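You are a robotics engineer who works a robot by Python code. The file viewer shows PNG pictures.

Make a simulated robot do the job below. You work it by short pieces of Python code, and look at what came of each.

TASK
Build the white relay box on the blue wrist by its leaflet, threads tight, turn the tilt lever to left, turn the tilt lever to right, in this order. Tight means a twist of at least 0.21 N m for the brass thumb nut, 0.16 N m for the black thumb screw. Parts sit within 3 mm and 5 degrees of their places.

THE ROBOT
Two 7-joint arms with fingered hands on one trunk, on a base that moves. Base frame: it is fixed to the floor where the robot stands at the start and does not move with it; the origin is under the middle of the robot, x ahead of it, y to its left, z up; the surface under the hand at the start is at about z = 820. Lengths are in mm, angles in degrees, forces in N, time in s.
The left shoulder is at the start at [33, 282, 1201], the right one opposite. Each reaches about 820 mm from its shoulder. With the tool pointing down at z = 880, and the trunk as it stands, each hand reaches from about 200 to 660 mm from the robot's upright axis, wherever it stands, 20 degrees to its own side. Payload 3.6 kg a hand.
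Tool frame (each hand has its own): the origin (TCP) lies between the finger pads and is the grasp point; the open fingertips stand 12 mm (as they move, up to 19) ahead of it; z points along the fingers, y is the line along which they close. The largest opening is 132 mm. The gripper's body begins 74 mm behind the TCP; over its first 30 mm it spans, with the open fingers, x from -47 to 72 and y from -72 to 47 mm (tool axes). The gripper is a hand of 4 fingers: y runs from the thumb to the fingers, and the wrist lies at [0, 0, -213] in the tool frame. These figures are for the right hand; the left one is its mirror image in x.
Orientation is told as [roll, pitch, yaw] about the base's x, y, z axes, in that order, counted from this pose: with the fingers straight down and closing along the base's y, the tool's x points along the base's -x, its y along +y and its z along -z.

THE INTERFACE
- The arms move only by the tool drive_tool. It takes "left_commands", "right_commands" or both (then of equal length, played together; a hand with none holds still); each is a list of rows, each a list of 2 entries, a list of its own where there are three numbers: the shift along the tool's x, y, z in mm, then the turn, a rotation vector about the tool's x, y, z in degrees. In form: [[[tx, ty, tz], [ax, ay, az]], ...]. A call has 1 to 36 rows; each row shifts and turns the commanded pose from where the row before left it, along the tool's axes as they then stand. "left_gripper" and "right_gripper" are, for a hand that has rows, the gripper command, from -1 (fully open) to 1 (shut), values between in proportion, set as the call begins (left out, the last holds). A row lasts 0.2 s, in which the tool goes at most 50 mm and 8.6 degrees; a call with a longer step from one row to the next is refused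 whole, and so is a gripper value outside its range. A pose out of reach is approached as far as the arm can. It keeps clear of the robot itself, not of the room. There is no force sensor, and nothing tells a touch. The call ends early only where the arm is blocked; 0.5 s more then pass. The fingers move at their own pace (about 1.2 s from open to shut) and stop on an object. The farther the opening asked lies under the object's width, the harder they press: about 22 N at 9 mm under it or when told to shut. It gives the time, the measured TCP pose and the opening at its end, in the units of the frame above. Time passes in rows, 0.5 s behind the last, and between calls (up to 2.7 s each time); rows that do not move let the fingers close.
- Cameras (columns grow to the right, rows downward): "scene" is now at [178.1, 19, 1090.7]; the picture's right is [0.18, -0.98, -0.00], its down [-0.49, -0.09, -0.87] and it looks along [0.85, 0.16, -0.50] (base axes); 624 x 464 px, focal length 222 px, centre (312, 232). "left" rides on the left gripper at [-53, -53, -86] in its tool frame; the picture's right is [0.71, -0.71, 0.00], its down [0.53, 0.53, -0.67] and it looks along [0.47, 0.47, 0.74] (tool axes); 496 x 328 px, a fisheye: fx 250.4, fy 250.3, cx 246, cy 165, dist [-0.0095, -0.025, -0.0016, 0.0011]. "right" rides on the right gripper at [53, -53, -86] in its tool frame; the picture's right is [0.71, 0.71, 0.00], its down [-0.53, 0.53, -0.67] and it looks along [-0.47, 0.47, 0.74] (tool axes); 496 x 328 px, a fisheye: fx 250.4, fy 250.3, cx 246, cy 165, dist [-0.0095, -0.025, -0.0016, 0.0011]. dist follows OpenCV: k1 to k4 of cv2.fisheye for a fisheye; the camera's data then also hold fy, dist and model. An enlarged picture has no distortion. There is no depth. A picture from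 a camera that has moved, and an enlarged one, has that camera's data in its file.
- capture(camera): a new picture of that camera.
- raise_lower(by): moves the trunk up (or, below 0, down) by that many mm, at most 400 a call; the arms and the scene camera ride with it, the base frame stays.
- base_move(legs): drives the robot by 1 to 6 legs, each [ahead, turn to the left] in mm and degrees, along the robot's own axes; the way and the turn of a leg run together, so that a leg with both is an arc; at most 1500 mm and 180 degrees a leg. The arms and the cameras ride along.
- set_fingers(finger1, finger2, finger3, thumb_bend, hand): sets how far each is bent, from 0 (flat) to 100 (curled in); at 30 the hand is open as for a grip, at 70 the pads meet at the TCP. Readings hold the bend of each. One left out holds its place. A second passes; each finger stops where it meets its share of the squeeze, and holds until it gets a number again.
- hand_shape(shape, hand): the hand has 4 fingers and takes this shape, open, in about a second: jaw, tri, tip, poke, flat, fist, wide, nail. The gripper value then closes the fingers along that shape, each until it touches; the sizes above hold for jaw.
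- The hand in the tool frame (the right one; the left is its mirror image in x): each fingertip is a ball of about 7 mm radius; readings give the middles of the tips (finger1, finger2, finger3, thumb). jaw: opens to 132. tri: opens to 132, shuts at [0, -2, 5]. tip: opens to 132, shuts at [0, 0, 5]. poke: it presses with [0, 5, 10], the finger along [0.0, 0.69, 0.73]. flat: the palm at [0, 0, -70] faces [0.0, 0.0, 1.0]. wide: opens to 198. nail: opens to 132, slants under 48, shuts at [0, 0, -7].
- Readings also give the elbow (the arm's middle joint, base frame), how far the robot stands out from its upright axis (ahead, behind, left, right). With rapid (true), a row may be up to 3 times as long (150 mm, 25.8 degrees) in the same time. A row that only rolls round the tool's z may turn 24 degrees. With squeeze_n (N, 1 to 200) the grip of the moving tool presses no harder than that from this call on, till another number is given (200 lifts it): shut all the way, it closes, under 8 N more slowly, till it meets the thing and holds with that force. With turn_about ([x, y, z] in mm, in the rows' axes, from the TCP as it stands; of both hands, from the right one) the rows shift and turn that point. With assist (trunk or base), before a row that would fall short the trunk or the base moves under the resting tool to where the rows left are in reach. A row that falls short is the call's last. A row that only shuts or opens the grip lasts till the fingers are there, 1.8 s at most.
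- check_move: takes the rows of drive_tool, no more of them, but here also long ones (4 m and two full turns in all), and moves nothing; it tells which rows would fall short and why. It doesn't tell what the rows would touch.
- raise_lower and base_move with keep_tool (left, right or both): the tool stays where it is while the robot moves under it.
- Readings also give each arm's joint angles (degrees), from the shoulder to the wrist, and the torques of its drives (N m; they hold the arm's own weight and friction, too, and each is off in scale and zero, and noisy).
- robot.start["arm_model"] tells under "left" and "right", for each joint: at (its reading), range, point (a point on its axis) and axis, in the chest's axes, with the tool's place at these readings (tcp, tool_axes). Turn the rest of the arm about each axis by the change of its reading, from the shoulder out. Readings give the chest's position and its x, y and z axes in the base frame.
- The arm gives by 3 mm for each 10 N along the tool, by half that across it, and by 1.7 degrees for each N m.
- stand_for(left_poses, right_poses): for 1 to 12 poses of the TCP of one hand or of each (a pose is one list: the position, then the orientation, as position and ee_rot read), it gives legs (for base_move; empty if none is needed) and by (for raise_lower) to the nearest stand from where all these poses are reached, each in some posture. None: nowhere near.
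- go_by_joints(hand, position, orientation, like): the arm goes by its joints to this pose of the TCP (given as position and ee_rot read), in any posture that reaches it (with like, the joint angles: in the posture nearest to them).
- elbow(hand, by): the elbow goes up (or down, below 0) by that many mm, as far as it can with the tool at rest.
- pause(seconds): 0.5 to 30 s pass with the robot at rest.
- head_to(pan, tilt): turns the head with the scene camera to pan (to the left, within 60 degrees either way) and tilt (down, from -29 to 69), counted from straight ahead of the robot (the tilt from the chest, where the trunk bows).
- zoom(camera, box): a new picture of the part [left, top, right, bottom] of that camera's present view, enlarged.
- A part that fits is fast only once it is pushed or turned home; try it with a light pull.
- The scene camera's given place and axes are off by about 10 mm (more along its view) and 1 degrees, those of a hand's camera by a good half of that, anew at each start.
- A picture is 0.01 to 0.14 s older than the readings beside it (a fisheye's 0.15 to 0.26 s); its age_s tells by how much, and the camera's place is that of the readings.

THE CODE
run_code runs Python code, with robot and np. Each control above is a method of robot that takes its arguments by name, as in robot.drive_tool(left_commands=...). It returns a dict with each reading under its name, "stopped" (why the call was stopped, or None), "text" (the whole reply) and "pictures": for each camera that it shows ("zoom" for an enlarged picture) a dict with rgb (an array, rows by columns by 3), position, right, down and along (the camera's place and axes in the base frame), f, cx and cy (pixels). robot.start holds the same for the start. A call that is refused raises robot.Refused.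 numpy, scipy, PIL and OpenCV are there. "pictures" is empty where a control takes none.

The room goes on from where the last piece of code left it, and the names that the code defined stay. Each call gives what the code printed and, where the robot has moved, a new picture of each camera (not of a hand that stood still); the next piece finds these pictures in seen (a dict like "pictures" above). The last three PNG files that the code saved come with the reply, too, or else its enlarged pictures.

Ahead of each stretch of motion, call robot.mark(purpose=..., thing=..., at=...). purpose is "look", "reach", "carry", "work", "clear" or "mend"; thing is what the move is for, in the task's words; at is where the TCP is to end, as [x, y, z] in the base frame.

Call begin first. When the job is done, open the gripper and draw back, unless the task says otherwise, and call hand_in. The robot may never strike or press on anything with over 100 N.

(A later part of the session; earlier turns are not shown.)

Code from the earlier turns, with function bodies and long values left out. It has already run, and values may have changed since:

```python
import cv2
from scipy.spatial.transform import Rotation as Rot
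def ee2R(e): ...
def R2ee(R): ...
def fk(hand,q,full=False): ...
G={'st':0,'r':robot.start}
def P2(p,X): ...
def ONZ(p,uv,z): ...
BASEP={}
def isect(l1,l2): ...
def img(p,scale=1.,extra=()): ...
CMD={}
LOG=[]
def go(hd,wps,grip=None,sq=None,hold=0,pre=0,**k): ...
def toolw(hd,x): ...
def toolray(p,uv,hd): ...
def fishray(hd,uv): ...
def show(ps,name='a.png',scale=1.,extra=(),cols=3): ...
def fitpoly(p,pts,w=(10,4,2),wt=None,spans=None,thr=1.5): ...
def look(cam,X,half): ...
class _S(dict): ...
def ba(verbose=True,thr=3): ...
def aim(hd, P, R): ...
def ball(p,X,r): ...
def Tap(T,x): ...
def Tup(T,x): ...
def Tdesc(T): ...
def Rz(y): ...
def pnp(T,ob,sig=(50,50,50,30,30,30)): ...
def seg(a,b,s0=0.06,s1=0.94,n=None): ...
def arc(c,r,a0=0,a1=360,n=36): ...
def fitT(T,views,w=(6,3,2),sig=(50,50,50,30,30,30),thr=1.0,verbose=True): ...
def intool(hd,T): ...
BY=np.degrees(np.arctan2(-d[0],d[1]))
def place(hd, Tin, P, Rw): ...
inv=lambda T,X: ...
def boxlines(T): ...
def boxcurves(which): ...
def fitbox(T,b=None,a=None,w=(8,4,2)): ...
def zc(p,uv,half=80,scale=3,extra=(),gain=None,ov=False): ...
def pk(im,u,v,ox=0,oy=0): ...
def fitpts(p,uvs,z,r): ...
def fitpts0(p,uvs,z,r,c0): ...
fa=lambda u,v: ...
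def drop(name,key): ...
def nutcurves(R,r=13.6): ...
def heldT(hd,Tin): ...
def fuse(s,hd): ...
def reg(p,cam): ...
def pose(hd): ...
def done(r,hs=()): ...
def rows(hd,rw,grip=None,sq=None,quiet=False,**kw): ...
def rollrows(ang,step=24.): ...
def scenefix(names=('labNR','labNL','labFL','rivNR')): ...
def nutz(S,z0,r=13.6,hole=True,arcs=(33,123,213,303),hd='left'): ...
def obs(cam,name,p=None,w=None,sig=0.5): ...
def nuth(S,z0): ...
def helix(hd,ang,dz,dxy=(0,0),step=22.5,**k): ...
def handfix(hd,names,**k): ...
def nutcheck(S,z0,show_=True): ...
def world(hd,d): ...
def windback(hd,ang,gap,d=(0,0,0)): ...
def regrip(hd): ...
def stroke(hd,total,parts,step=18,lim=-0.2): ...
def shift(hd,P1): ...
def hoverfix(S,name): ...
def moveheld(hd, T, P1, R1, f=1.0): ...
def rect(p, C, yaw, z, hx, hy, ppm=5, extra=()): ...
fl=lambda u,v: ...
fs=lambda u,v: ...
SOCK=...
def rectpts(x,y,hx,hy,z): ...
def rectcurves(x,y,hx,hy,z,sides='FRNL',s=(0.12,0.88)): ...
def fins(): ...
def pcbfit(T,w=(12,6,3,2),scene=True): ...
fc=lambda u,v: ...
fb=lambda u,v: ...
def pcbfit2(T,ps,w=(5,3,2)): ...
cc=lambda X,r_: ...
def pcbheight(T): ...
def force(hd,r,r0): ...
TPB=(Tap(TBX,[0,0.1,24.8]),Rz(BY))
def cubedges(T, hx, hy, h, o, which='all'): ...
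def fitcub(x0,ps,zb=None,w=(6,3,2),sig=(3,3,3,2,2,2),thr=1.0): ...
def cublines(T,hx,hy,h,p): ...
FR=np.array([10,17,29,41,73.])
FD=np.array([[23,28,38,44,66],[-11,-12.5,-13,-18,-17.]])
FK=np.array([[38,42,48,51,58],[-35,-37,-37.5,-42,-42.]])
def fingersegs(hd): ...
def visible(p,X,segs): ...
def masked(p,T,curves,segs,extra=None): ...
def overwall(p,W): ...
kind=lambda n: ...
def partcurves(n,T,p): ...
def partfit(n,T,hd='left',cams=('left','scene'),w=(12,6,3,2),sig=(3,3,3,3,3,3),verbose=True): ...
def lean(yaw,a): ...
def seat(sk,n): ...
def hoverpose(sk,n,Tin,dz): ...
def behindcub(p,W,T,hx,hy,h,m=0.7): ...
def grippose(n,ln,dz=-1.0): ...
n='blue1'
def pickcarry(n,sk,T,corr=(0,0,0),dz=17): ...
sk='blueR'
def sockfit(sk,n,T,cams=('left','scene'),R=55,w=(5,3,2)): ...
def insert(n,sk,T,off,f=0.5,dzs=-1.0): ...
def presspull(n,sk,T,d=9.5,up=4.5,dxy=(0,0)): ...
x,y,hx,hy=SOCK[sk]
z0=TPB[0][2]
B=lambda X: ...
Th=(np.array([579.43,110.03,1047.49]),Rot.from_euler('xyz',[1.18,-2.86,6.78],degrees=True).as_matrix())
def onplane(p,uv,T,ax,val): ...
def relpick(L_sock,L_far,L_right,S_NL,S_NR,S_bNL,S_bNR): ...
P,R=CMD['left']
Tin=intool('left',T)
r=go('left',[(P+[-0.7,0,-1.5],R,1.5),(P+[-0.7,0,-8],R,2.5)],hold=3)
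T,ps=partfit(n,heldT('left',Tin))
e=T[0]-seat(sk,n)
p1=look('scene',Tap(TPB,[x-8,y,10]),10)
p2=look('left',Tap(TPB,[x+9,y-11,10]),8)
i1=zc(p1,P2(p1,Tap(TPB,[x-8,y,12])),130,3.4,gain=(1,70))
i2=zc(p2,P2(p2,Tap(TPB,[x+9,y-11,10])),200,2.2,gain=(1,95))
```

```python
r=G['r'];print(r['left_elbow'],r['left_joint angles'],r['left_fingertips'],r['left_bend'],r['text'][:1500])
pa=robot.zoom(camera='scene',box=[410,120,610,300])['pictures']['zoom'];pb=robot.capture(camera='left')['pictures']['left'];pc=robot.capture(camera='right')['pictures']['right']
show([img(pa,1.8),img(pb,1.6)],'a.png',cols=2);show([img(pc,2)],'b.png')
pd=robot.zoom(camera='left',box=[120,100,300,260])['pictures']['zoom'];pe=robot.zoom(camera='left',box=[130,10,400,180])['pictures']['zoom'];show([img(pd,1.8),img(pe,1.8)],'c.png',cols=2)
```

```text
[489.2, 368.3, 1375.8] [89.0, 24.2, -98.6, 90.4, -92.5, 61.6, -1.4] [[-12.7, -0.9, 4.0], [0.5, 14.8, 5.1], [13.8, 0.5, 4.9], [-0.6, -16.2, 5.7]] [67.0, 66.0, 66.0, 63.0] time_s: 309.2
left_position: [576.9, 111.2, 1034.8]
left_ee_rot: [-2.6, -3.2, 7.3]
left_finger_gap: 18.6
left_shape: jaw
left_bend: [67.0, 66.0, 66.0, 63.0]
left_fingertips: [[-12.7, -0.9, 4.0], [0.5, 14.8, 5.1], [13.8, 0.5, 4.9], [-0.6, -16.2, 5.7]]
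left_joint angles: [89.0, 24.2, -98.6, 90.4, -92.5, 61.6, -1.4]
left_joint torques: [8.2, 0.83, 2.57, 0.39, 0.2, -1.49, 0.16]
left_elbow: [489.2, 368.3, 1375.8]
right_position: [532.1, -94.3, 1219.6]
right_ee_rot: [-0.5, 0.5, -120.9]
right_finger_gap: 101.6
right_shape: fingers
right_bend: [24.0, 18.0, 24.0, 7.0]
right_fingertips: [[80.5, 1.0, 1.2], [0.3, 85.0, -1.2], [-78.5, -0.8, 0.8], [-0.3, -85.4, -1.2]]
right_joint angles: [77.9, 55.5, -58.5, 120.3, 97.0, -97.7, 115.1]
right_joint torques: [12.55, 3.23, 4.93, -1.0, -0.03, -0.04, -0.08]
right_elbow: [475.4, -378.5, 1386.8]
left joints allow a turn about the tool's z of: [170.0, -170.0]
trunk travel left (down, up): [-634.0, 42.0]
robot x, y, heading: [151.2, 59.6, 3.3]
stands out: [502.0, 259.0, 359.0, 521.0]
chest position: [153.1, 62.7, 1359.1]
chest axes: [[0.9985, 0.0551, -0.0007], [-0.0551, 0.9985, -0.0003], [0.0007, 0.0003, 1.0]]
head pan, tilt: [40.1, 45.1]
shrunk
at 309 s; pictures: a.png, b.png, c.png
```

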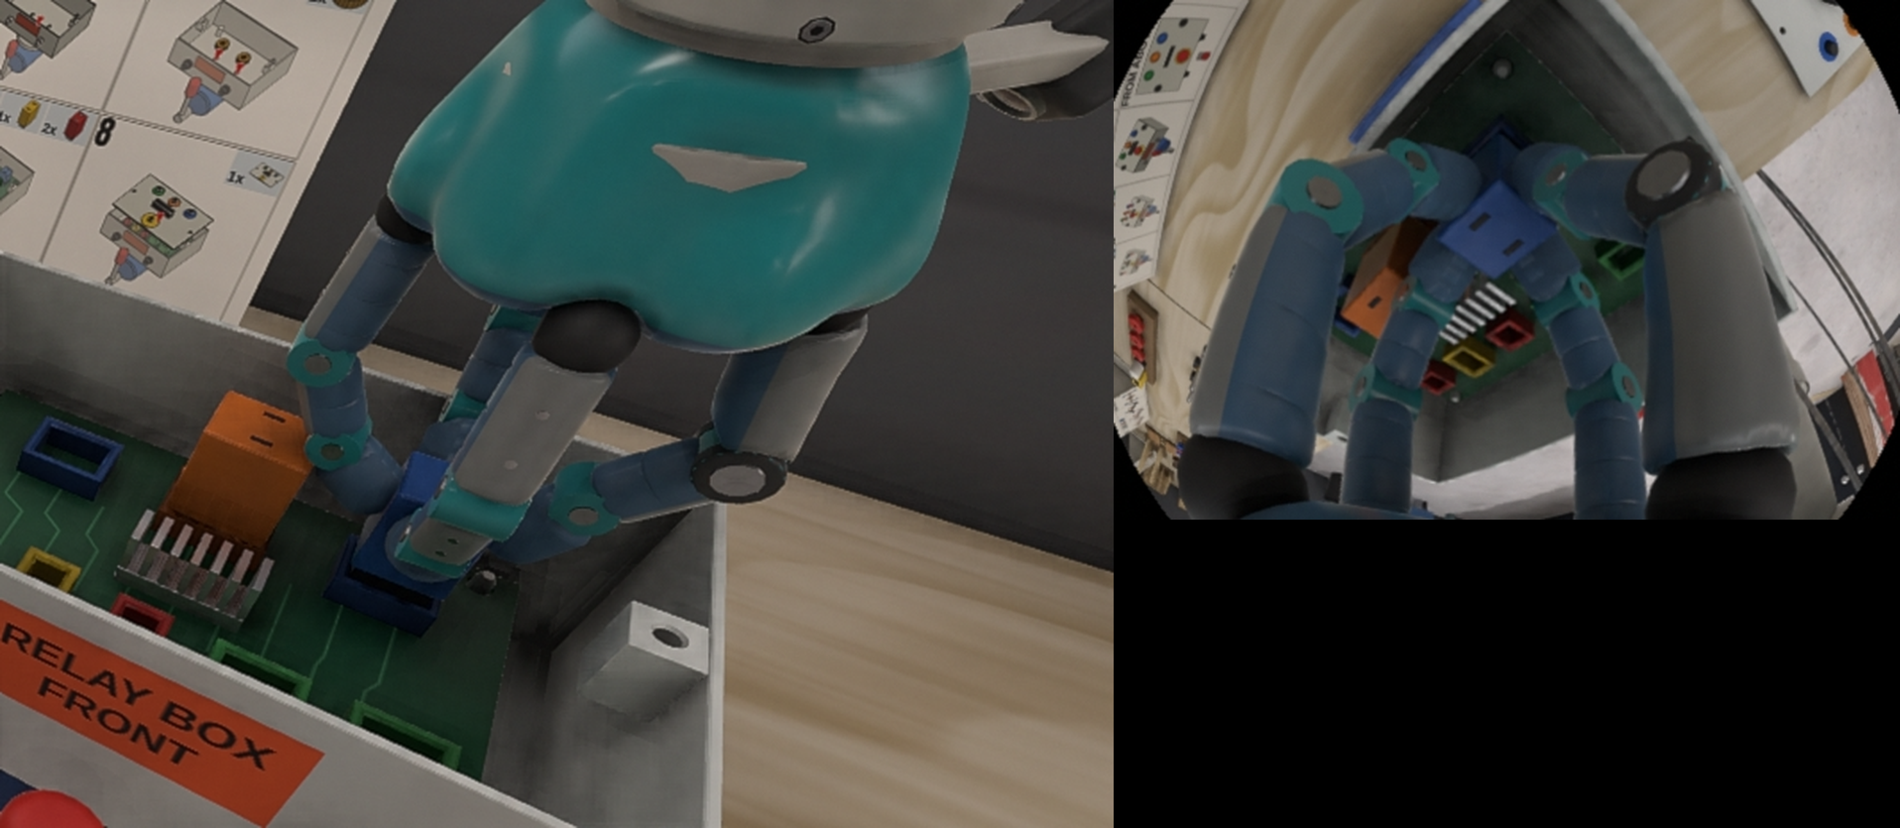

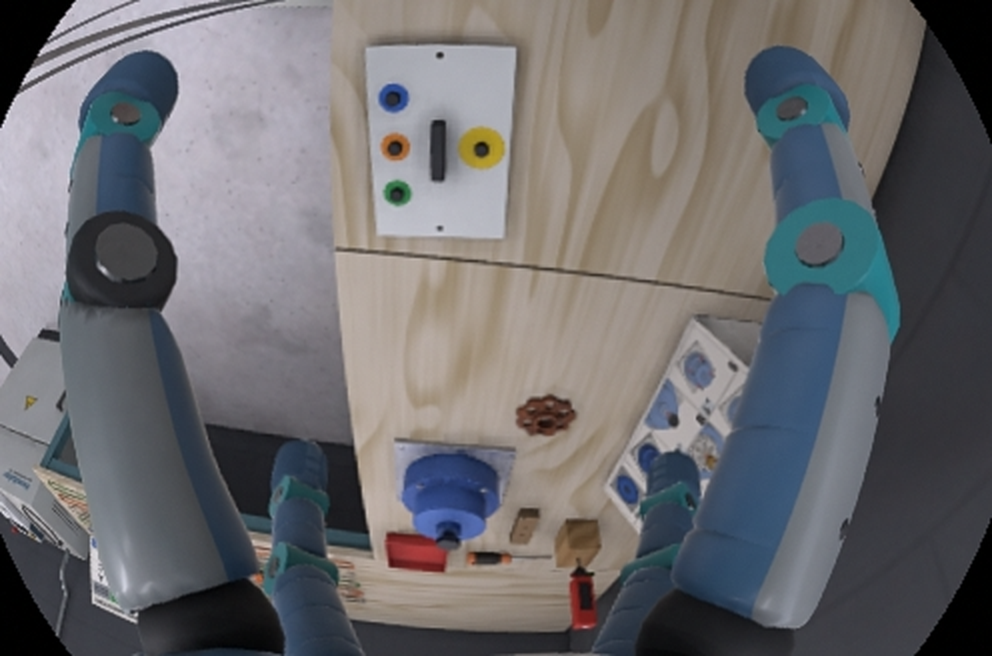

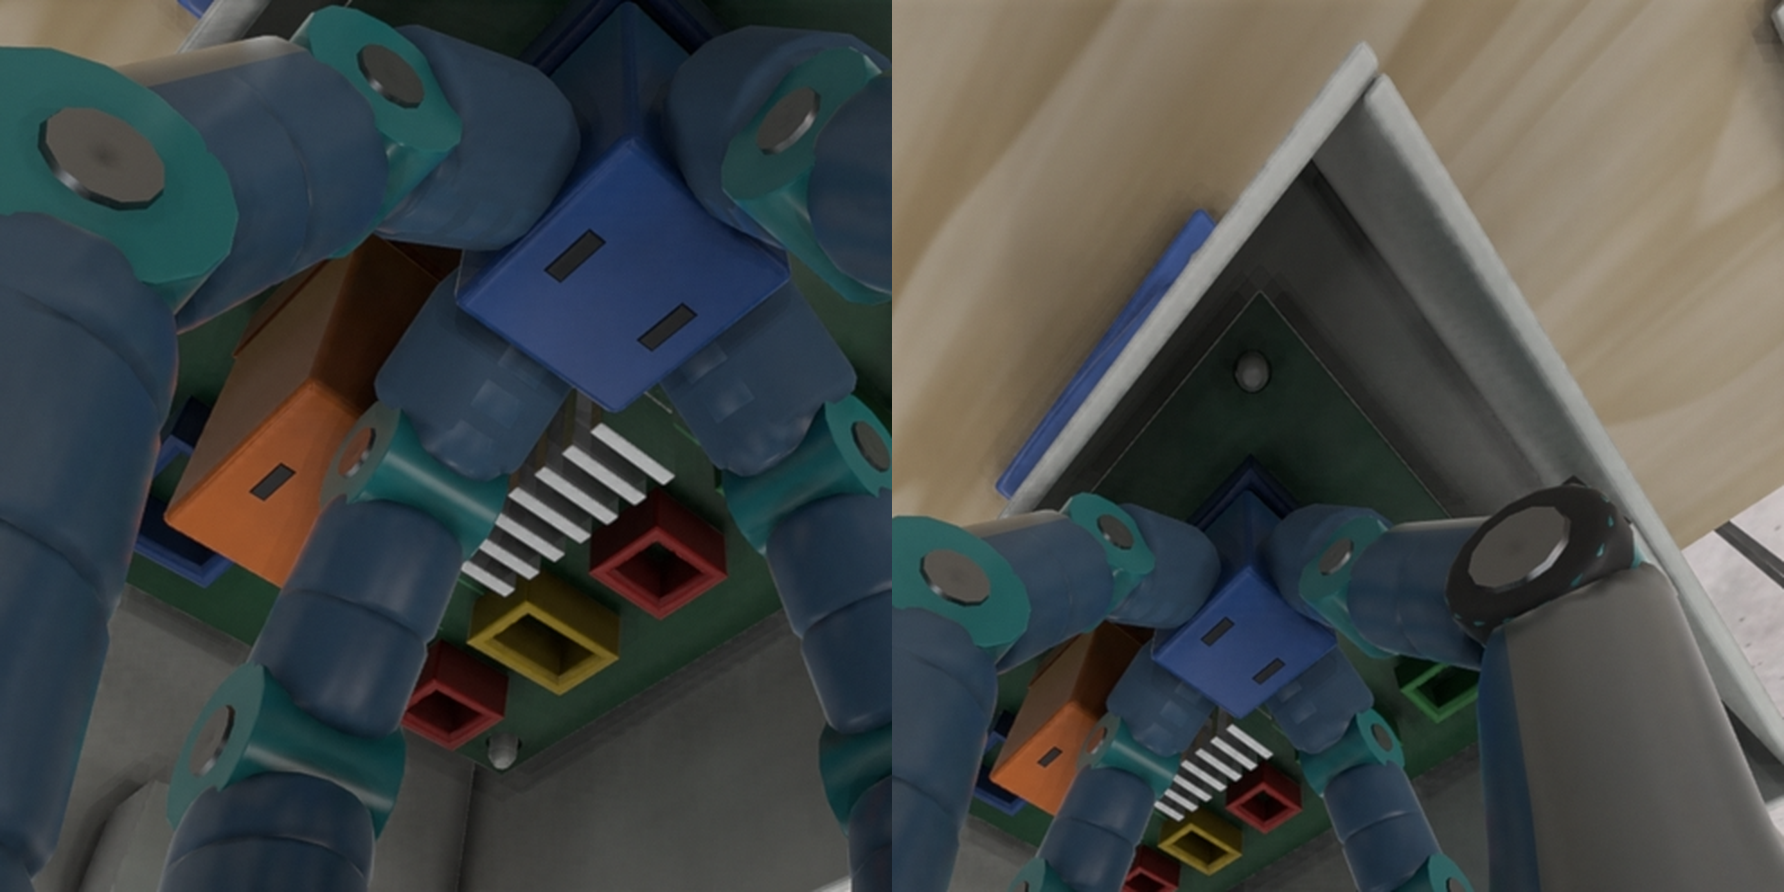

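```python
am=robot.start['arm_model']['left'];print([ (j['range']) for j in (am['joints'] if 'joints' in am else am)] if not isinstance(am,dict) or 'joints' in am else am)
for l in LOG[-17:]: print(l['time_s'],l['left_position'],l['left_joint angles'],l['left_joint torques'],l['chest position'],l['left_fingertips'])
```

```text
{'at': [29.6, 102.68, 2.78, 127.14, -59.9, 105.11, -42.62], 'range': [[-66.0, 170.0], [-23.0, 147.0], [-147.0, 147.0], [2.0, 144.0], [-164.0, 164.0], [-115.0, 115.0], [-172.0, 172.0]], 'point': [[19.1, 214.5, 1.5], [29.1, 281.8, 4.0], [32.7, 372.8, 25.5], [65.8, 580.7, 90.5], [141.4, 535.1, 129.8], [268.6, 396.0, 182.8], [269.5, 396.0, 127.8]], 'axis': [[0.0002, -0.9553, -0.2956], [0.8692, -0.146, 0.4724], [-0.0387, -0.9726, -0.2293], [0.5345, 0.1738, -0.8271], [-0.6497, 0.7104, -0.2706], [0.7358, 0.6772, 0.0114], [-0.0154, -0.0002, 0.9999]], 'slides': [False, False, False, False, False, False, False], 'tcp': [271.9, 396.0, -30.0], 'tool_axes': [[-0.9999, 0.0, -0.0154], [0.0, 1.0, 0.0002], [0.0154, 0.0002, -0.9999]]}
274.9 [571.4, 158.9, 1047.7] [90.2, 30.9, -98.9, 97.0, -92.2, 65.2, -2.5] [12.09, 5.96, 4.09, -0.41, -0.2, -0.07, 0.12] [154.2, 62.1, 1356.4] [[-16.5, 0.1, 5.0], [-0.6, 16.9, 5.2], [15.9, 0.3, 5.4], [-0.2, -19.3, 4.7]]
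276.8 [573.1, 159.0, 1029.1] [88.4, 29.8, -99.9, 95.3, -93.8, 64.0, -2.8] [10.2, 4.92, 3.17, -1.06, -0.44, -0.59, 0.13] [153.8, 62.0, 1356.4] [[-12.7, 0.0, 3.9], [0.4, 15.5, 3.5], [14.1, -0.8, 4.0], [0.0, -16.0, 3.0]]
278.3 [572.2, 158.4, 1027.1] [89.3, 29.5, -101.2, 95.4, -93.3, 62.7, -2.4] [8.0, 3.84, 1.56, -1.46, -0.56, -0.57, 0.09] [151.6, 61.0, 1354.5] [[-12.7, 0.0, 3.9], [0.4, 15.5, 3.5], [13.7, 0.4, 1.9], [-0.9, -15.4, 3.2]]
279.0 [572.2, 158.3, 1026.8] [89.2, 29.5, -101.2, 95.2, -93.4, 62.6, -2.4] [5.71, 2.74, 0.25, -2.16, -0.74, -0.98, 0.04] [149.6, 62.1, 1353.6] [[-12.7, 0.0, 3.9], [0.4, 15.5, 3.5], [13.7, 0.4, 1.9], [0.7, -16.0, 2.2]]
280.7 [572.6, 157.6, 1029.8] [89.6, 29.8, -100.9, 95.9, -92.8, 63.2, -2.4] [14.8, 7.02, 5.74, -0.77, -0.37, -0.15, 0.08] [154.0, 61.7, 1354.6] [[-12.7, 0.0, 3.9], [-0.4, 14.4, 4.5], [12.0, -0.1, 2.8], [0.5, -15.2, 3.4]]
282.0 [572.6, 158.7, 1036.1] [90.2, 30.2, -100.7, 96.4, -93.1, 63.3, -1.9] [9.26, 3.77, 2.72, -0.01, 0.08, -0.33, 0.12] [152.2, 61.0, 1354.2] [[-19.8, 0.0, 4.2], [0.3, 25.8, 5.0], [23.8, 0.1, 5.2], [0.6, -24.4, 4.8]]
283.3 [571.8, 158.8, 1063.9] [92.6, 32.2, -98.7, 98.4, -90.0, 65.7, -2.7] [12.13, 5.03, 4.08, -1.08, -0.12, 0.06, 0.09] [152.6, 61.1, 1354.1] [[-19.8, -0.6, 5.2], [0.5, 24.7, 4.6], [24.3, 0.2, 5.3], [0.6, -24.4, 4.8]]
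287.3 [486.4, 532.1, 868.0] [61.5, 70.3, -116.6, 95.8, -115.2, 27.9, -30.1] [6.9, 8.81, 1.84, -0.98, -0.3, 0.38, 0.18] [153.8, 61.1, 1356.2] [[-22.8, 0.1, 4.6], [0.1, 20.8, 5.2], [24.3, 0.3, 5.8], [-0.1, -23.4, 6.0]]
288.6 [483.6, 535.7, 868.1] [61.4, 70.5, -116.8, 95.8, -114.6, 27.5, -30.7] [8.02, 8.5, 2.41, -0.84, -0.17, -0.09, 0.07] [153.1, 59.9, 1356.9] [[-14.1, 0.6, 4.7], [0.5, 14.8, 5.1], [14.8, -0.5, 4.8], [-0.7, -17.5, 4.7]]
293.5 [579.1, 112.0, 1046.9] [91.7, 23.3, -99.4, 91.2, -92.9, 63.7, 0.9] [12.16, 6.17, 4.17, -0.85, -0.19, -0.08, 0.15] [153.5, 61.6, 1359.2] [[-14.1, 0.6, 4.7], [0.5, 14.8, 5.1], [14.8, -0.5, 4.8], [-0.7, -17.5, 4.7]]
295.8 [577.8, 110.1, 1034.4] [90.2, 22.7, -99.7, 89.9, -93.0, 62.8, 0.0] [8.39, 2.39, 2.32, -0.4, 0.01, -0.8, 0.16] [153.7, 62.8, 1359.4] [[-13.0, -0.2, 3.8], [0.5, 14.8, 5.1], [13.8, 0.5, 4.9], [-0.7, -17.5, 4.7]]
298.9 [578.8, 110.3, 1033.9] [89.4, 23.5, -98.9, 89.5, -91.8, 62.3, -2.1] [8.04, 2.77, 1.81, 0.04, -0.02, -0.85, 0.18] [153.6, 62.7, 1359.4] [[-13.0, -0.2, 3.8], [0.5, 14.8, 5.1], [13.8, 0.5, 4.9], [-0.7, -17.5, 4.7]]
300.8 [577.7, 111.8, 1034.9] [89.5, 24.0, -98.6, 90.1, -91.6, 62.2, -2.0] [12.53, 4.6, 4.64, -0.79, -0.26, -0.74, 0.13] [153.7, 61.0, 1359.6] [[-14.3, 0.4, 4.0], [0.5, 14.8, 5.1], [13.8, 0.5, 4.9], [-0.7, -17.5, 4.7]]
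303.1 [579.7, 111.1, 1035.7] [88.5, 24.7, -98.0, 89.5, -91.0, 61.3, -3.4] [7.74, 1.58, 2.04, -0.05, -0.03, -1.38, 0.23] [152.8, 60.8, 1358.9] [[-13.0, 0.0, 3.9], [0.5, 14.8, 5.1], [13.8, 0.5, 4.9], [-0.7, -17.5, 4.7]]
305.6 [578.4, 111.0, 1033.5] [89.0, 24.2, -98.5, 90.1, -92.1, 61.5, -2.2] [8.2, 1.3, 2.54, 0.18, 0.1, -1.46, 0.23] [153.0, 60.9, 1358.9] [[-13.0, 0.0, 3.9], [0.5, 14.8, 5.1], [13.8, 0.5, 4.9], [-0.7, -17.5, 4.7]]
307.1 [576.8, 111.3, 1036.4] [89.0, 24.6, -98.4, 90.7, -92.1, 61.4, -1.8] [12.07, 4.35, 4.78, 0.14, 0.01, -1.05, 0.11] [154.3, 63.1, 1360.3] [[-14.4, 0.1, 3.7], [0.5, 14.8, 5.1], [13.8, 0.5, 4.9], [-0.7, -17.5, 4.7]]
309.2 [576.9, 111.2, 1034.8] [89.0, 24.2, -98.6, 90.4, -92.5, 61.6, -1.4] [8.2, 0.83, 2.57, 0.39, 0.2, -1.49, 0.16] [153.1, 62.7, 1359.1] [[-12.7, -0.9, 4.0], [0.5, 14.8, 5.1], [13.8, 0.5, 4.9], [-0.6, -16.2, 5.7]]
at 309 s; pictures: none, as the robot has not moved
```

```python
print([ (round(l['time_s']),l['left_joint torques'][5]) for l in LOG if 'left_joint torques' in l])
r=G['r'];r0=G['r0'];q=r['left_joint angles'];p,Rr,pts,axs=fk('left',q,True);dt=np.array(r['left_joint torques'])-np.array(r0['left_joint torques'])
print(np.round(axs,2),np.round(pts-p),dt)
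sg=np.array([1,1,.7,.7,.25,.25,.04])
res=[]
for dx in range(-100,101,25):
  for dy in range(-100,151,25):
    for dz in range(-40,201,30):
        J=np.cross(axs,p+[dx,dy,dz]-pts)/1000;F,rr,*_=np.linalg.lstsq(J/sg[:,None],dt/sg,rcond=None);res.append((round(float(rr[0]),1),dx,dy,dz,np.round(F,1)))
res.sort(key=lambda a:a[0]);print(res[:12]);print([a for a in res if a[1]==0 and a[2]==0])
```

```text
[(1, 0.04), (4, -0.03), (6, -0.09), (7, -0.1), (10, -0.07), (12, -0.07), (14, -0.1), (14, -0.04), (16, -0.11), (17, -0.09), (18, -0.06), (20, -0.08), (21, -0.08), (25, -0.04), (26, -0.07), (28, -0.14), (29, -0.06), (32, -0.08), (34, -0.09), (35, -0.04), (37, -0.07), (38, -0.1), (39, -0.09), (40, -0.1), (42, -0.06), (43, -0.07), (44, -0.09), (45, -0.09), (47, -0.05), (49, -0.09), (51, -0.09), (52, -0.08), (53, -0.07), (54, -0.07), (58, -0.08), (59, -0.06), (60, -0.11), (62, -0.05), (63, -0.09), (64, -0.06), (66, -0.08), (67, -0.09), (73, -0.1), (73, -0.07), (74, -0.1), (75, -0.08), (77, -0.1), (78, -0.1), (79, 0.03), (81, 0.06), (84, -0.19), (86, -0.07), (91, 0.1), (91, 0.0), (92, -0.09), (94, 0.0), (96, 0.05), (99, -0.05), (102, 0.38), (106, 0.76), (107, 0.04), (108, -0.05), (109, -0.13), (113, -0.34), (121, -0.21), (123, -0.43), (124, -0.28), (128, 1.95), (130, 0.15), (130, -0.03), (131, 0.2), (132, -0.18), (138, -0.68), (139, -0.02), (142, 0.12), (143, 0.07), (148, 0.45), (149, -0.06), (152, -0.13), (153, 0.04), (156, -1.34), (158, 2.05), (159, 2.04), (160, 0.33), (163, -0.34), (164, -0.23), (166, 0.76), (168, 0.53), (170, -0.07), (170, -0.57), (172, -0.66), (174, -0.16), (179, -0.03), (180, -0.01), (181, -0.15), (187, 0.01), (190, 0.67), (191, 0.39), (192, 0.0), (193, -0.24), (198, -0.81), (199, -0.14), (202, -0.14), (204, 0.38), (208, 0.51), (208, 0.06), (212, 0.14), (214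, -0.23), (218, -0.71), (220, -0.09), (224, -0.01), (225, 0.24), (228, 0.43), (229, 1.35), (230, 0.57), (231, 1.28), (231, 1.25), (232, -0.07), (237, -0.21), (239, -0.18), (240, -0.06), (241, -0.16), (242, 0.06), (244, -0.08), (249, 0.26), (251, 0.28), (253, 0.05), (254, -0.56), (256, 0.48), (257, 0.37), (259, -1.76), (262, 0.76), (263, 0.15), (264, 0.25), (269, 0.27), (270, -0.13), (271, -0.13), (275, -0.07), (277, -0.59), (278, -0.57), (279, -0.98), (281, -0.15), (282, -0.33), (283, 0.06), (287, 0.38), (289, -0.09), (294, -0.08), (296, -0.8), (299, -0.85), (301, -0.74), (303, -1.38), (306, -1.46), (307, -1.05), (309, -1.49)]
[[ 0.   -0.96 -0.3 ]
 [ 0.02 -0.3   0.96]
 [-0.99 -0.12 -0.02]
 [-0.03  0.43 -0.9 ]
 [-0.11  0.89  0.43]
 [ 0.99  0.1   0.06]
 [-0.06  0.04  1.  ]] [[-407.  188.  324.]
 [-387.  250.  343.]
 [-294.  262.  345.]
 [ -74.  262.  337.]
 [ -35.  183.  297.]
 [ -13.    8.  212.]
 [ -10.    6.  157.]] [-3.96 -5.34 -1.6   1.24  0.39 -1.41  0.01]
[(0.5, 0, 25, 80, array([ -1.1,  -8.9, -13.6])), (0.5, 0, 75, 170, array([ -0.7,  -9.9, -14.2])), (0.5, 0, 100, 200, array([ -0.5,  -9.8, -14.2])), (0.6, 0, 50, 110, array([ -0.7,  -8.8, -13.8])), (0.7, 0, 50, 140, array([ -1.1, -10. , -14.1])), (0.9, 0, 0, 20, array([ -0.8,  -8.2, -13.6])), (0.9, 0, 25, 50, array([ -0.9,  -7.9, -13.5])), (1.0, 0, 75, 140, array([ -0.4,  -8.7, -13.6])), (1.3, 0, -50, -40, array([  0.1,  -9.2, -14.4])), (1.3, 0, -25, -10, array([ -0.2,  -8.7, -14.1])), (1.3, 0, 0, -10, array([ -0.9,  -7.3, -13.4])), (1.4, 0, -75, -40, array([  0.5, -10.5, -14.7]))]
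[(0.9, 0, 0, 20, array([ -0.8,  -8.2, -13.6])), (1.3, 0, 0, -10, array([ -0.9,  -7.3, -13.4])), (1.4, 0, 0, 50, array([ -0.6,  -9.3, -13.9])), (2.0, 0, 0, -40, array([ -0.9,  -6.5, -13.2])), (3.2, 0, 0, 80, array([ -0.2, -10.5, -14.2])), (7.6, 0, 0, 110, array([  0.5, -11.8, -14.4])), (15.6, 0, 0, 140, array([  1.4, -12.6, -14.2])), (28.4, 0, 0, 170, array([  1.6, -11.8, -13.1])), (42.9, 0, 0, 200, array([ -0.9,  -7.3, -10.5]))]
at 309 s; pictures: none, as the robot has not moved
```

```python
l=LOG[-8];print(l['time_s'])
Rt=ee2R([0.1,-5.4,7.0]);Tfree=(np.array([0.06,-0.79,-2.14]),Rt.T@Th[1])
P,R=CMD['left'];print('cmd',P,R2ee(R))
Pf=P+np.array([0.8,-2.0,3.3]);Rf=Rz(0.4)@R;Tf=(Pf+Rf@Tfree[0],Rf@Tfree[1]);print('free part',Tdesc(Tf),'foot',B(Tap(Tf,[0,0,-36])))
```

```text
293.5
cmd [ 575.75  112.3  1023.86] [-2.99 -3.    6.93]
free part [ 576.47  109.61 1029.33   -1.91   -0.47    6.98] foot [-2.23 -1.67  1.68]
at 309 s; pictures: none, as the robot has not moved
```

```python
foot=Tap(Tf,[0,0,-36]);tgt=Tap(TPB,[x-0.5,y+0.1,1.68]);D=Rz(BY)@Tf[1].T
D=Rot.from_rotvec(Rot.from_matrix(D).as_rotvec()*[0.9,0,1]).as_matrix()
P1=P+(tgt+D@(Pf-foot))-Pf;R1=D@R;print(P1-P,R2ee(R1))
r=go('left',[(P1+[0,0,5],R1,2),(P1+[0,0,0],R1,2)],hold=3);print('F',force('left',r,G['r0']),r['left_fingertips'])
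T,ps=partfit(n,T);e=T[0]-seat(sk,n);print('err',e,'foot',B(Tap(T,[0,0,-36])))
def closeup():
    global p1,p2,i1,i2
    x,y=SOCK[sk][:2];hx,hy=SOCK[sk][2:]
    p1=look('scene',Tap(TPB,[x-8,y,10]),10);p2=look('left',Tap(TPB,[x+hx-2,y-hy+2,10]),8)
    i1=zc(p1,P2(p1,Tap(TPB,[x-8,y,12])),130,3.4,gain=(1,70));i2=zc(p2,P2(p2,Tap(TPB,[x+hx-2,y-hy+2,10])),200,2.2,gain=(1,95))
    show([i1,i2],'a.png',cols=2)
closeup()
```

```text
[1.51 0.99 0.03] [-1.34 -3.19  6.65]
st 155 t 311.7 left [ 577.9  111.  1032.3] [-1.2 -3.5  7.3] gap 18.5 | dev [ 0.6 -2.3  8.4] [ 0.1 -0.3  0.7] q7 -1.0 tq [8.0, 3.07, 1.88, -0.31, -0.06, -0.53, 0.14]
F [ -0.   -3.  -11.7] [[-12.7, -0.9, 4.0], [0.5, 14.8, 5.1], [13.8, 0.5, 4.9], [-0.6, -16.2, 5.7]]
blue1 pose [ 577.96  109.81 1035.64    0.7    -2.1     7.08] in tool [-0.11 -1.29 -3.29 -1.91  1.37  0.23]
err [-0.97 -0.56  4.87] foot [0.29 0.   8.  ]
at 312 s; pictures: scene, a.png
```

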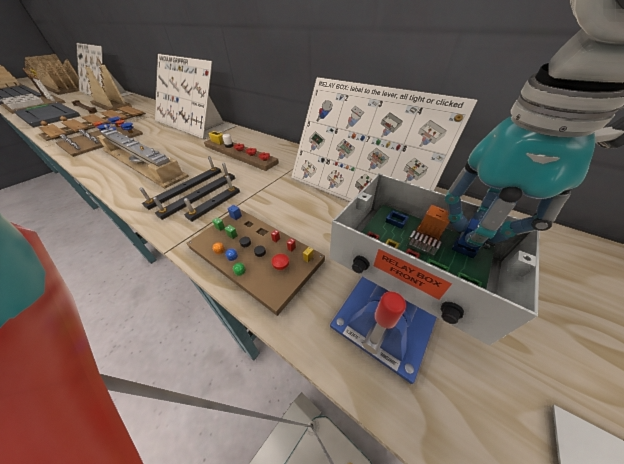

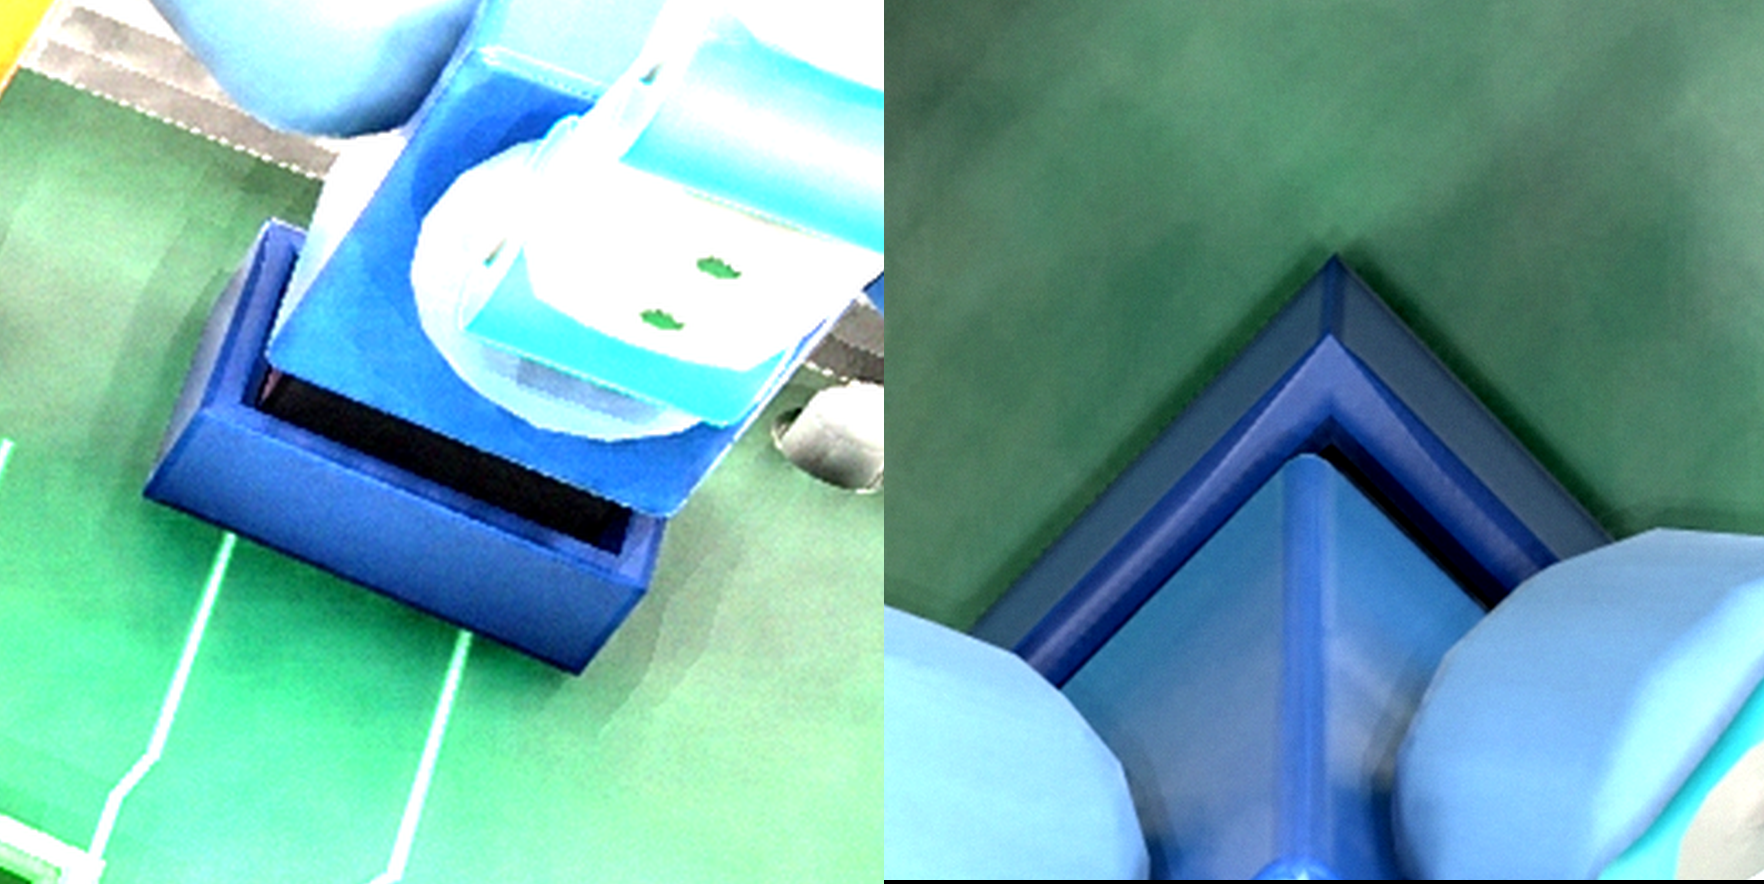

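```python
robot.mark(purpose='work',thing='blue relay',at=[579,110,1027])
P,R=CMD['left']
r=go('left',[(P+[0,0.6,-6],R,2.5)],hold=3);print('F',force('left',r,G['r0']),r['left_fingertips'])
T,ps=partfit(n,(T[0]-[0,0,3],T[1]));e=T[0]-seat(sk,n);print('err',e,'foot',B(Tap(T,[0,0,-36])))
closeup()
```

```text
st 156 t 313.3 left [ 577.4  109.8 1031.6] [-0.8 -3.7  7.3] gap 18.6 | dev [ 0.1 -4.  13.7] [ 0.6 -0.5  0.6] q7 -1.1 tq [4.96, 1.32, 0.29, -0.67, -0.16, -1.25, 0.19]
F [  1.9  -6.2 -21.6] [[-12.7, -0.9, 4.0], [0.5, 14.8, 5.1], [13.8, 0.5, 4.9], [0.4, -17.1, 4.5]]
blue1 pose [ 579.2   108.96 1034.32    1.78   -0.84    7.43] in tool [-1.86 -1.14 -2.55 -2.63  2.89 -0.22]
err [ 0.27 -1.41  3.55] foot [ 0.62 -0.3   6.67]
at 313 s; pictures: scene, a.png
```

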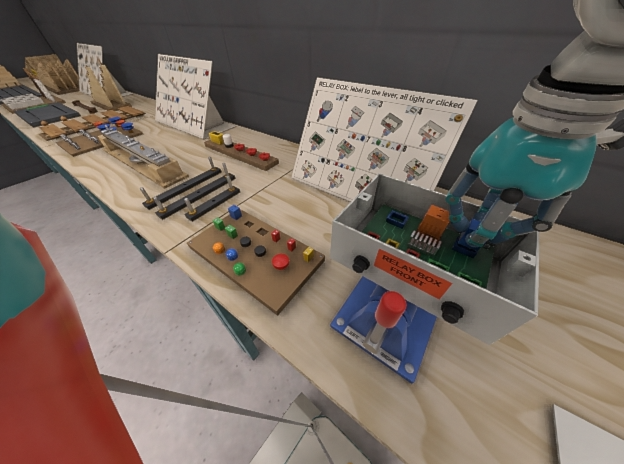

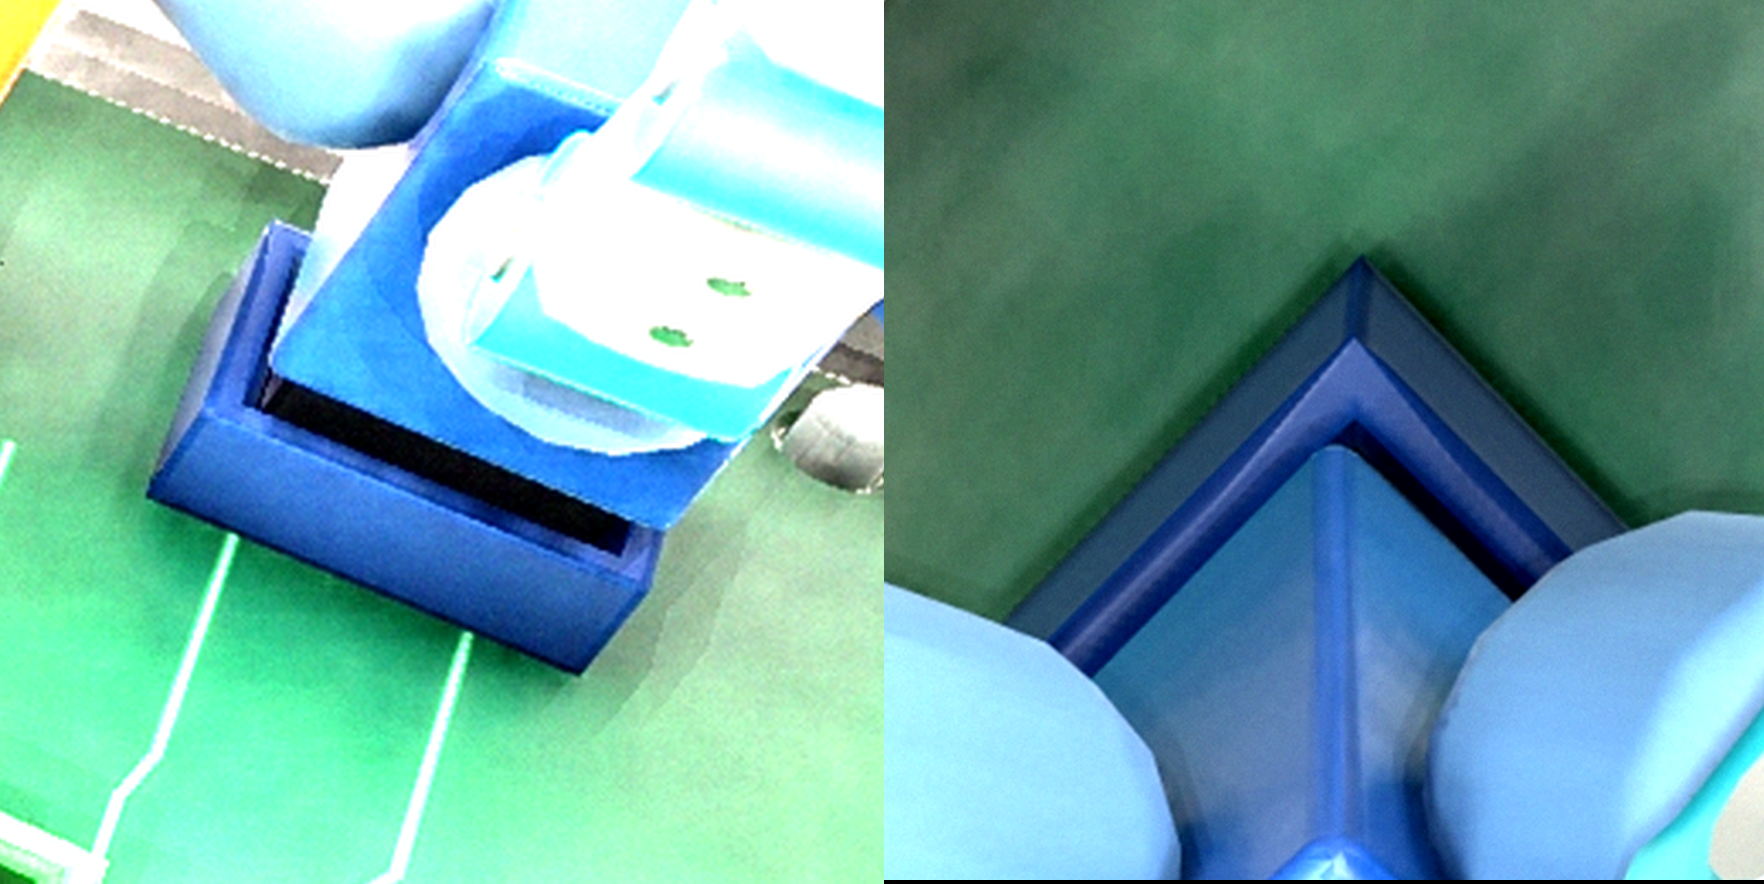

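```python
X=Tap(TPB,[30.9,-15.1,40]);pa=look('scene',X,20);pb=look('left',X,20)
To,po=partfit('orange',(seat('orange','orange')-[0,0,1],Rz(BY)),sig=(2,2,2,2,2,2));print(To[0]-seat('orange','orange'))
e1=Tap(To,[[-11.66,-14.22,0],[11.66,-14.22,0]]);e2=Tap(To,[0,-14.22,0])
print('edge in tool',np.round(pose('left')[1].T@(e2-pose('left')[0]),1))
show([zc(pa,P2(pa,X),150,3,extra=[e1,e2],gain=(1,99)),zc(pb,P2(pb,X),200,2.2,extra=[e1,e2],gain=(1,99))],cols=2)
print(FR,FD,FK)
```

```text
orange pose [ 573.78  156.58 1032.83    1.14   -2.19    4.57] in tool [-2.4  46.8  -1.72 -1.8   1.58  2.66]
[ 0.44 -0.86 -0.14]
edge in tool [-1.7 32.6 -1.3]
[10. 17. 29. 41. 73.] [[ 23.   28.   38.   44.   66. ]
 [-11.  -12.5 -13.  -18.  -17. ]] [[ 38.   42.   48.   51.   58. ]
 [-35.  -37.  -37.5 -42.  -42. ]]
at 313 s; pictures: a.png
```

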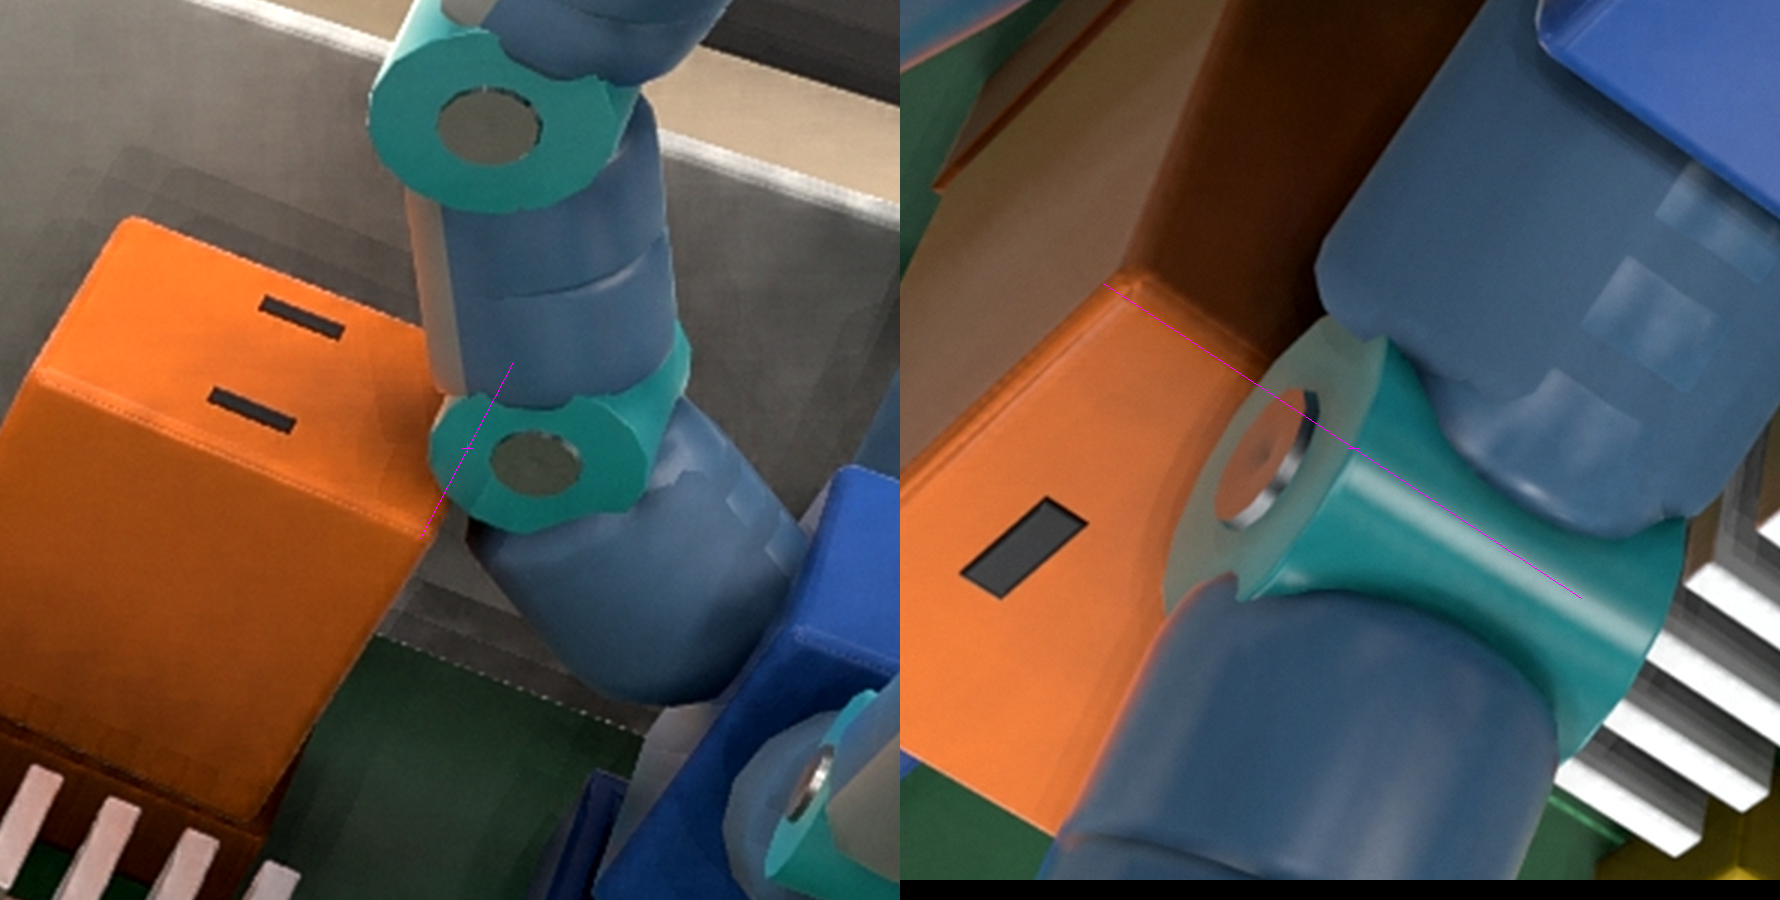

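```python
sts=[147,148,150,151,153,154,155,156]
print([s for s in sts if (s,'left') in BASEP])
def gray(s): return cv2.resize(np.asarray(BASEP[(s,'left')]['rgb']).astype(np.float32),None,fx=4,fy=4,interpolation=cv2.INTER_CUBIC)
ptsF={'f1 knuckle':(128,119),'f1 distal':(187,97),'f2 distal':(184,190),'f2 knuckle':(160,245),'f3 distal':(294,188),'f3 knuckle':(322,243),'th distal':(280,109),'th knuckle':(352,106),'relay':(237,146)}
def track(s0,s1,pts,h=7):
    g0=gray(s0);g=gray(s1);out={}
    for k,(u,v) in pts.items():
        t=g0[4*(v-h):4*(v+h),4*(u-h):4*(u+h)];w=g[4*(v-h-7):4*(v+h+7),4*(u-h-7):4*(u+h+7)]
        m=cv2.matchTemplate(w,t,cv2.TM_CCOEFF_NORMED);j=np.unravel_index(m.argmax(),m.shape);out[k]=((j[1]-28)/4,(j[0]-28)/4)
    return out
for s in sts[1:]: print(s,' | '.join('%s %.1f %.1f'%(k,*v) for k,v in track(147,s,ptsF).items()))
print('orange')
for s in (139,140,142): print(s,' | '.join('%s %.1f %.1f'%(k,*v) for k,v in track(138,s,ptsF).items()))
show([img(BASEP[(147,'left')],1.9),img(BASEP[(156,'left')],1.9)],cols=2)
```

```text
[147, 148, 150, 151, 153, 154, 155, 156]
148 f1 knuckle 0.2 0.2 | f1 distal 0.2 0.0 | f2 distal 0.2 0.2 | f2 knuckle 0.0 0.0 | f3 distal 0.0 0.0 | f3 knuckle 0.0 0.2 | th distal -0.2 0.0 | th knuckle -0.2 -0.5 | relay -2.0 2.5
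150 f1 knuckle -0.5 0.0 | f1 distal -0.5 -0.2 | f2 distal 0.0 0.2 | f2 knuckle 0.0 -0.2 | f3 distal -0.2 0.0 | f3 knuckle -0.2 -0.2 | th distal 0.0 -0.2 | th knuckle -0.5 0.2 | relay -2.0 1.8
151 f1 knuckle 0.0 0.2 | f1 distal -0.2 0.0 | f2 distal 0.2 0.2 | f2 knuckle 0.0 -0.2 | f3 distal -0.2 -0.2 | f3 knuckle -0.2 -0.2 | th distal -1.0 0.5 | th knuckle -2.0 2.0 | relay 1.0 -0.8
153 f1 knuckle -0.2 0.2 | f1 distal -0.2 0.0 | f2 distal 0.2 0.2 | f2 knuckle 0.0 -0.2 | f3 distal -0.5 -0.2 | f3 knuckle -0.2 -0.2 | th distal -1.0 0.8 | th knuckle -1.2 0.5 | relay -1.2 1.8
154 f1 knuckle -0.5 0.0 | f1 distal -0.2 0.0 | f2 distal 0.2 0.2 | f2 knuckle 0.0 -0.2 | f3 distal -0.5 0.0 | f3 knuckle -0.2 -0.2 | th distal -1.2 1.2 | th knuckle -1.0 0.8 | relay -0.8 2.0
155 f1 knuckle -0.5 0.0 | f1 distal -0.2 0.0 | f2 distal 0.2 0.2 | f2 knuckle 0.0 0.0 | f3 distal -0.5 -0.2 | f3 knuckle -0.2 0.0 | th distal -1.2 1.2 | th knuckle -1.2 1.0 | relay -2.0 3.0
156 f1 knuckle -0.2 0.0 | f1 distal -0.2 0.0 | f2 distal 0.2 0.5 | f2 knuckle -0.2 0.0 | f3 distal -0.2 -0.2 | f3 knuckle -0.2 0.0 | th distal -1.0 0.8 | th knuckle -1.0 0.5 | relay -2.0 3.0
orange
139 f1 knuckle 2.2 1.2 | f1 distal 3.8 3.5 | f2 distal 2.2 -2.0 | f2 knuckle 1.5 -2.0 | f3 distal -1.5 -0.2 | f3 knuckle -0.5 -0.2 | th distal -6.0 6.0 | th knuckle -5.0 2.8 | relay 2.5 0.8
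140 f1 knuckle 2.5 1.2 | f1 distal 4.2 4.2 | f2 distal 1.2 -1.0 | f2 knuckle 0.8 -1.2 | f3 distal -1.5 -0.2 | f3 knuckle -0.2 0.0 | th distal -5.0 6.5 | th knuckle -1.2 0.5 | relay -0.2 4.8
142 f1 knuckle 3.5 1.8 | f1 distal 5.0 4.5 | f2 distal 2.8 -2.0 | f2 knuckle 1.5 -2.0 | f3 distal -3.2 -1.8 | f3 knuckle -1.2 -0.8 | th distal -5.2 6.2 | th knuckle -3.2 1.8 | relay 2.5 0.8
at 313 s; pictures: a.png
```

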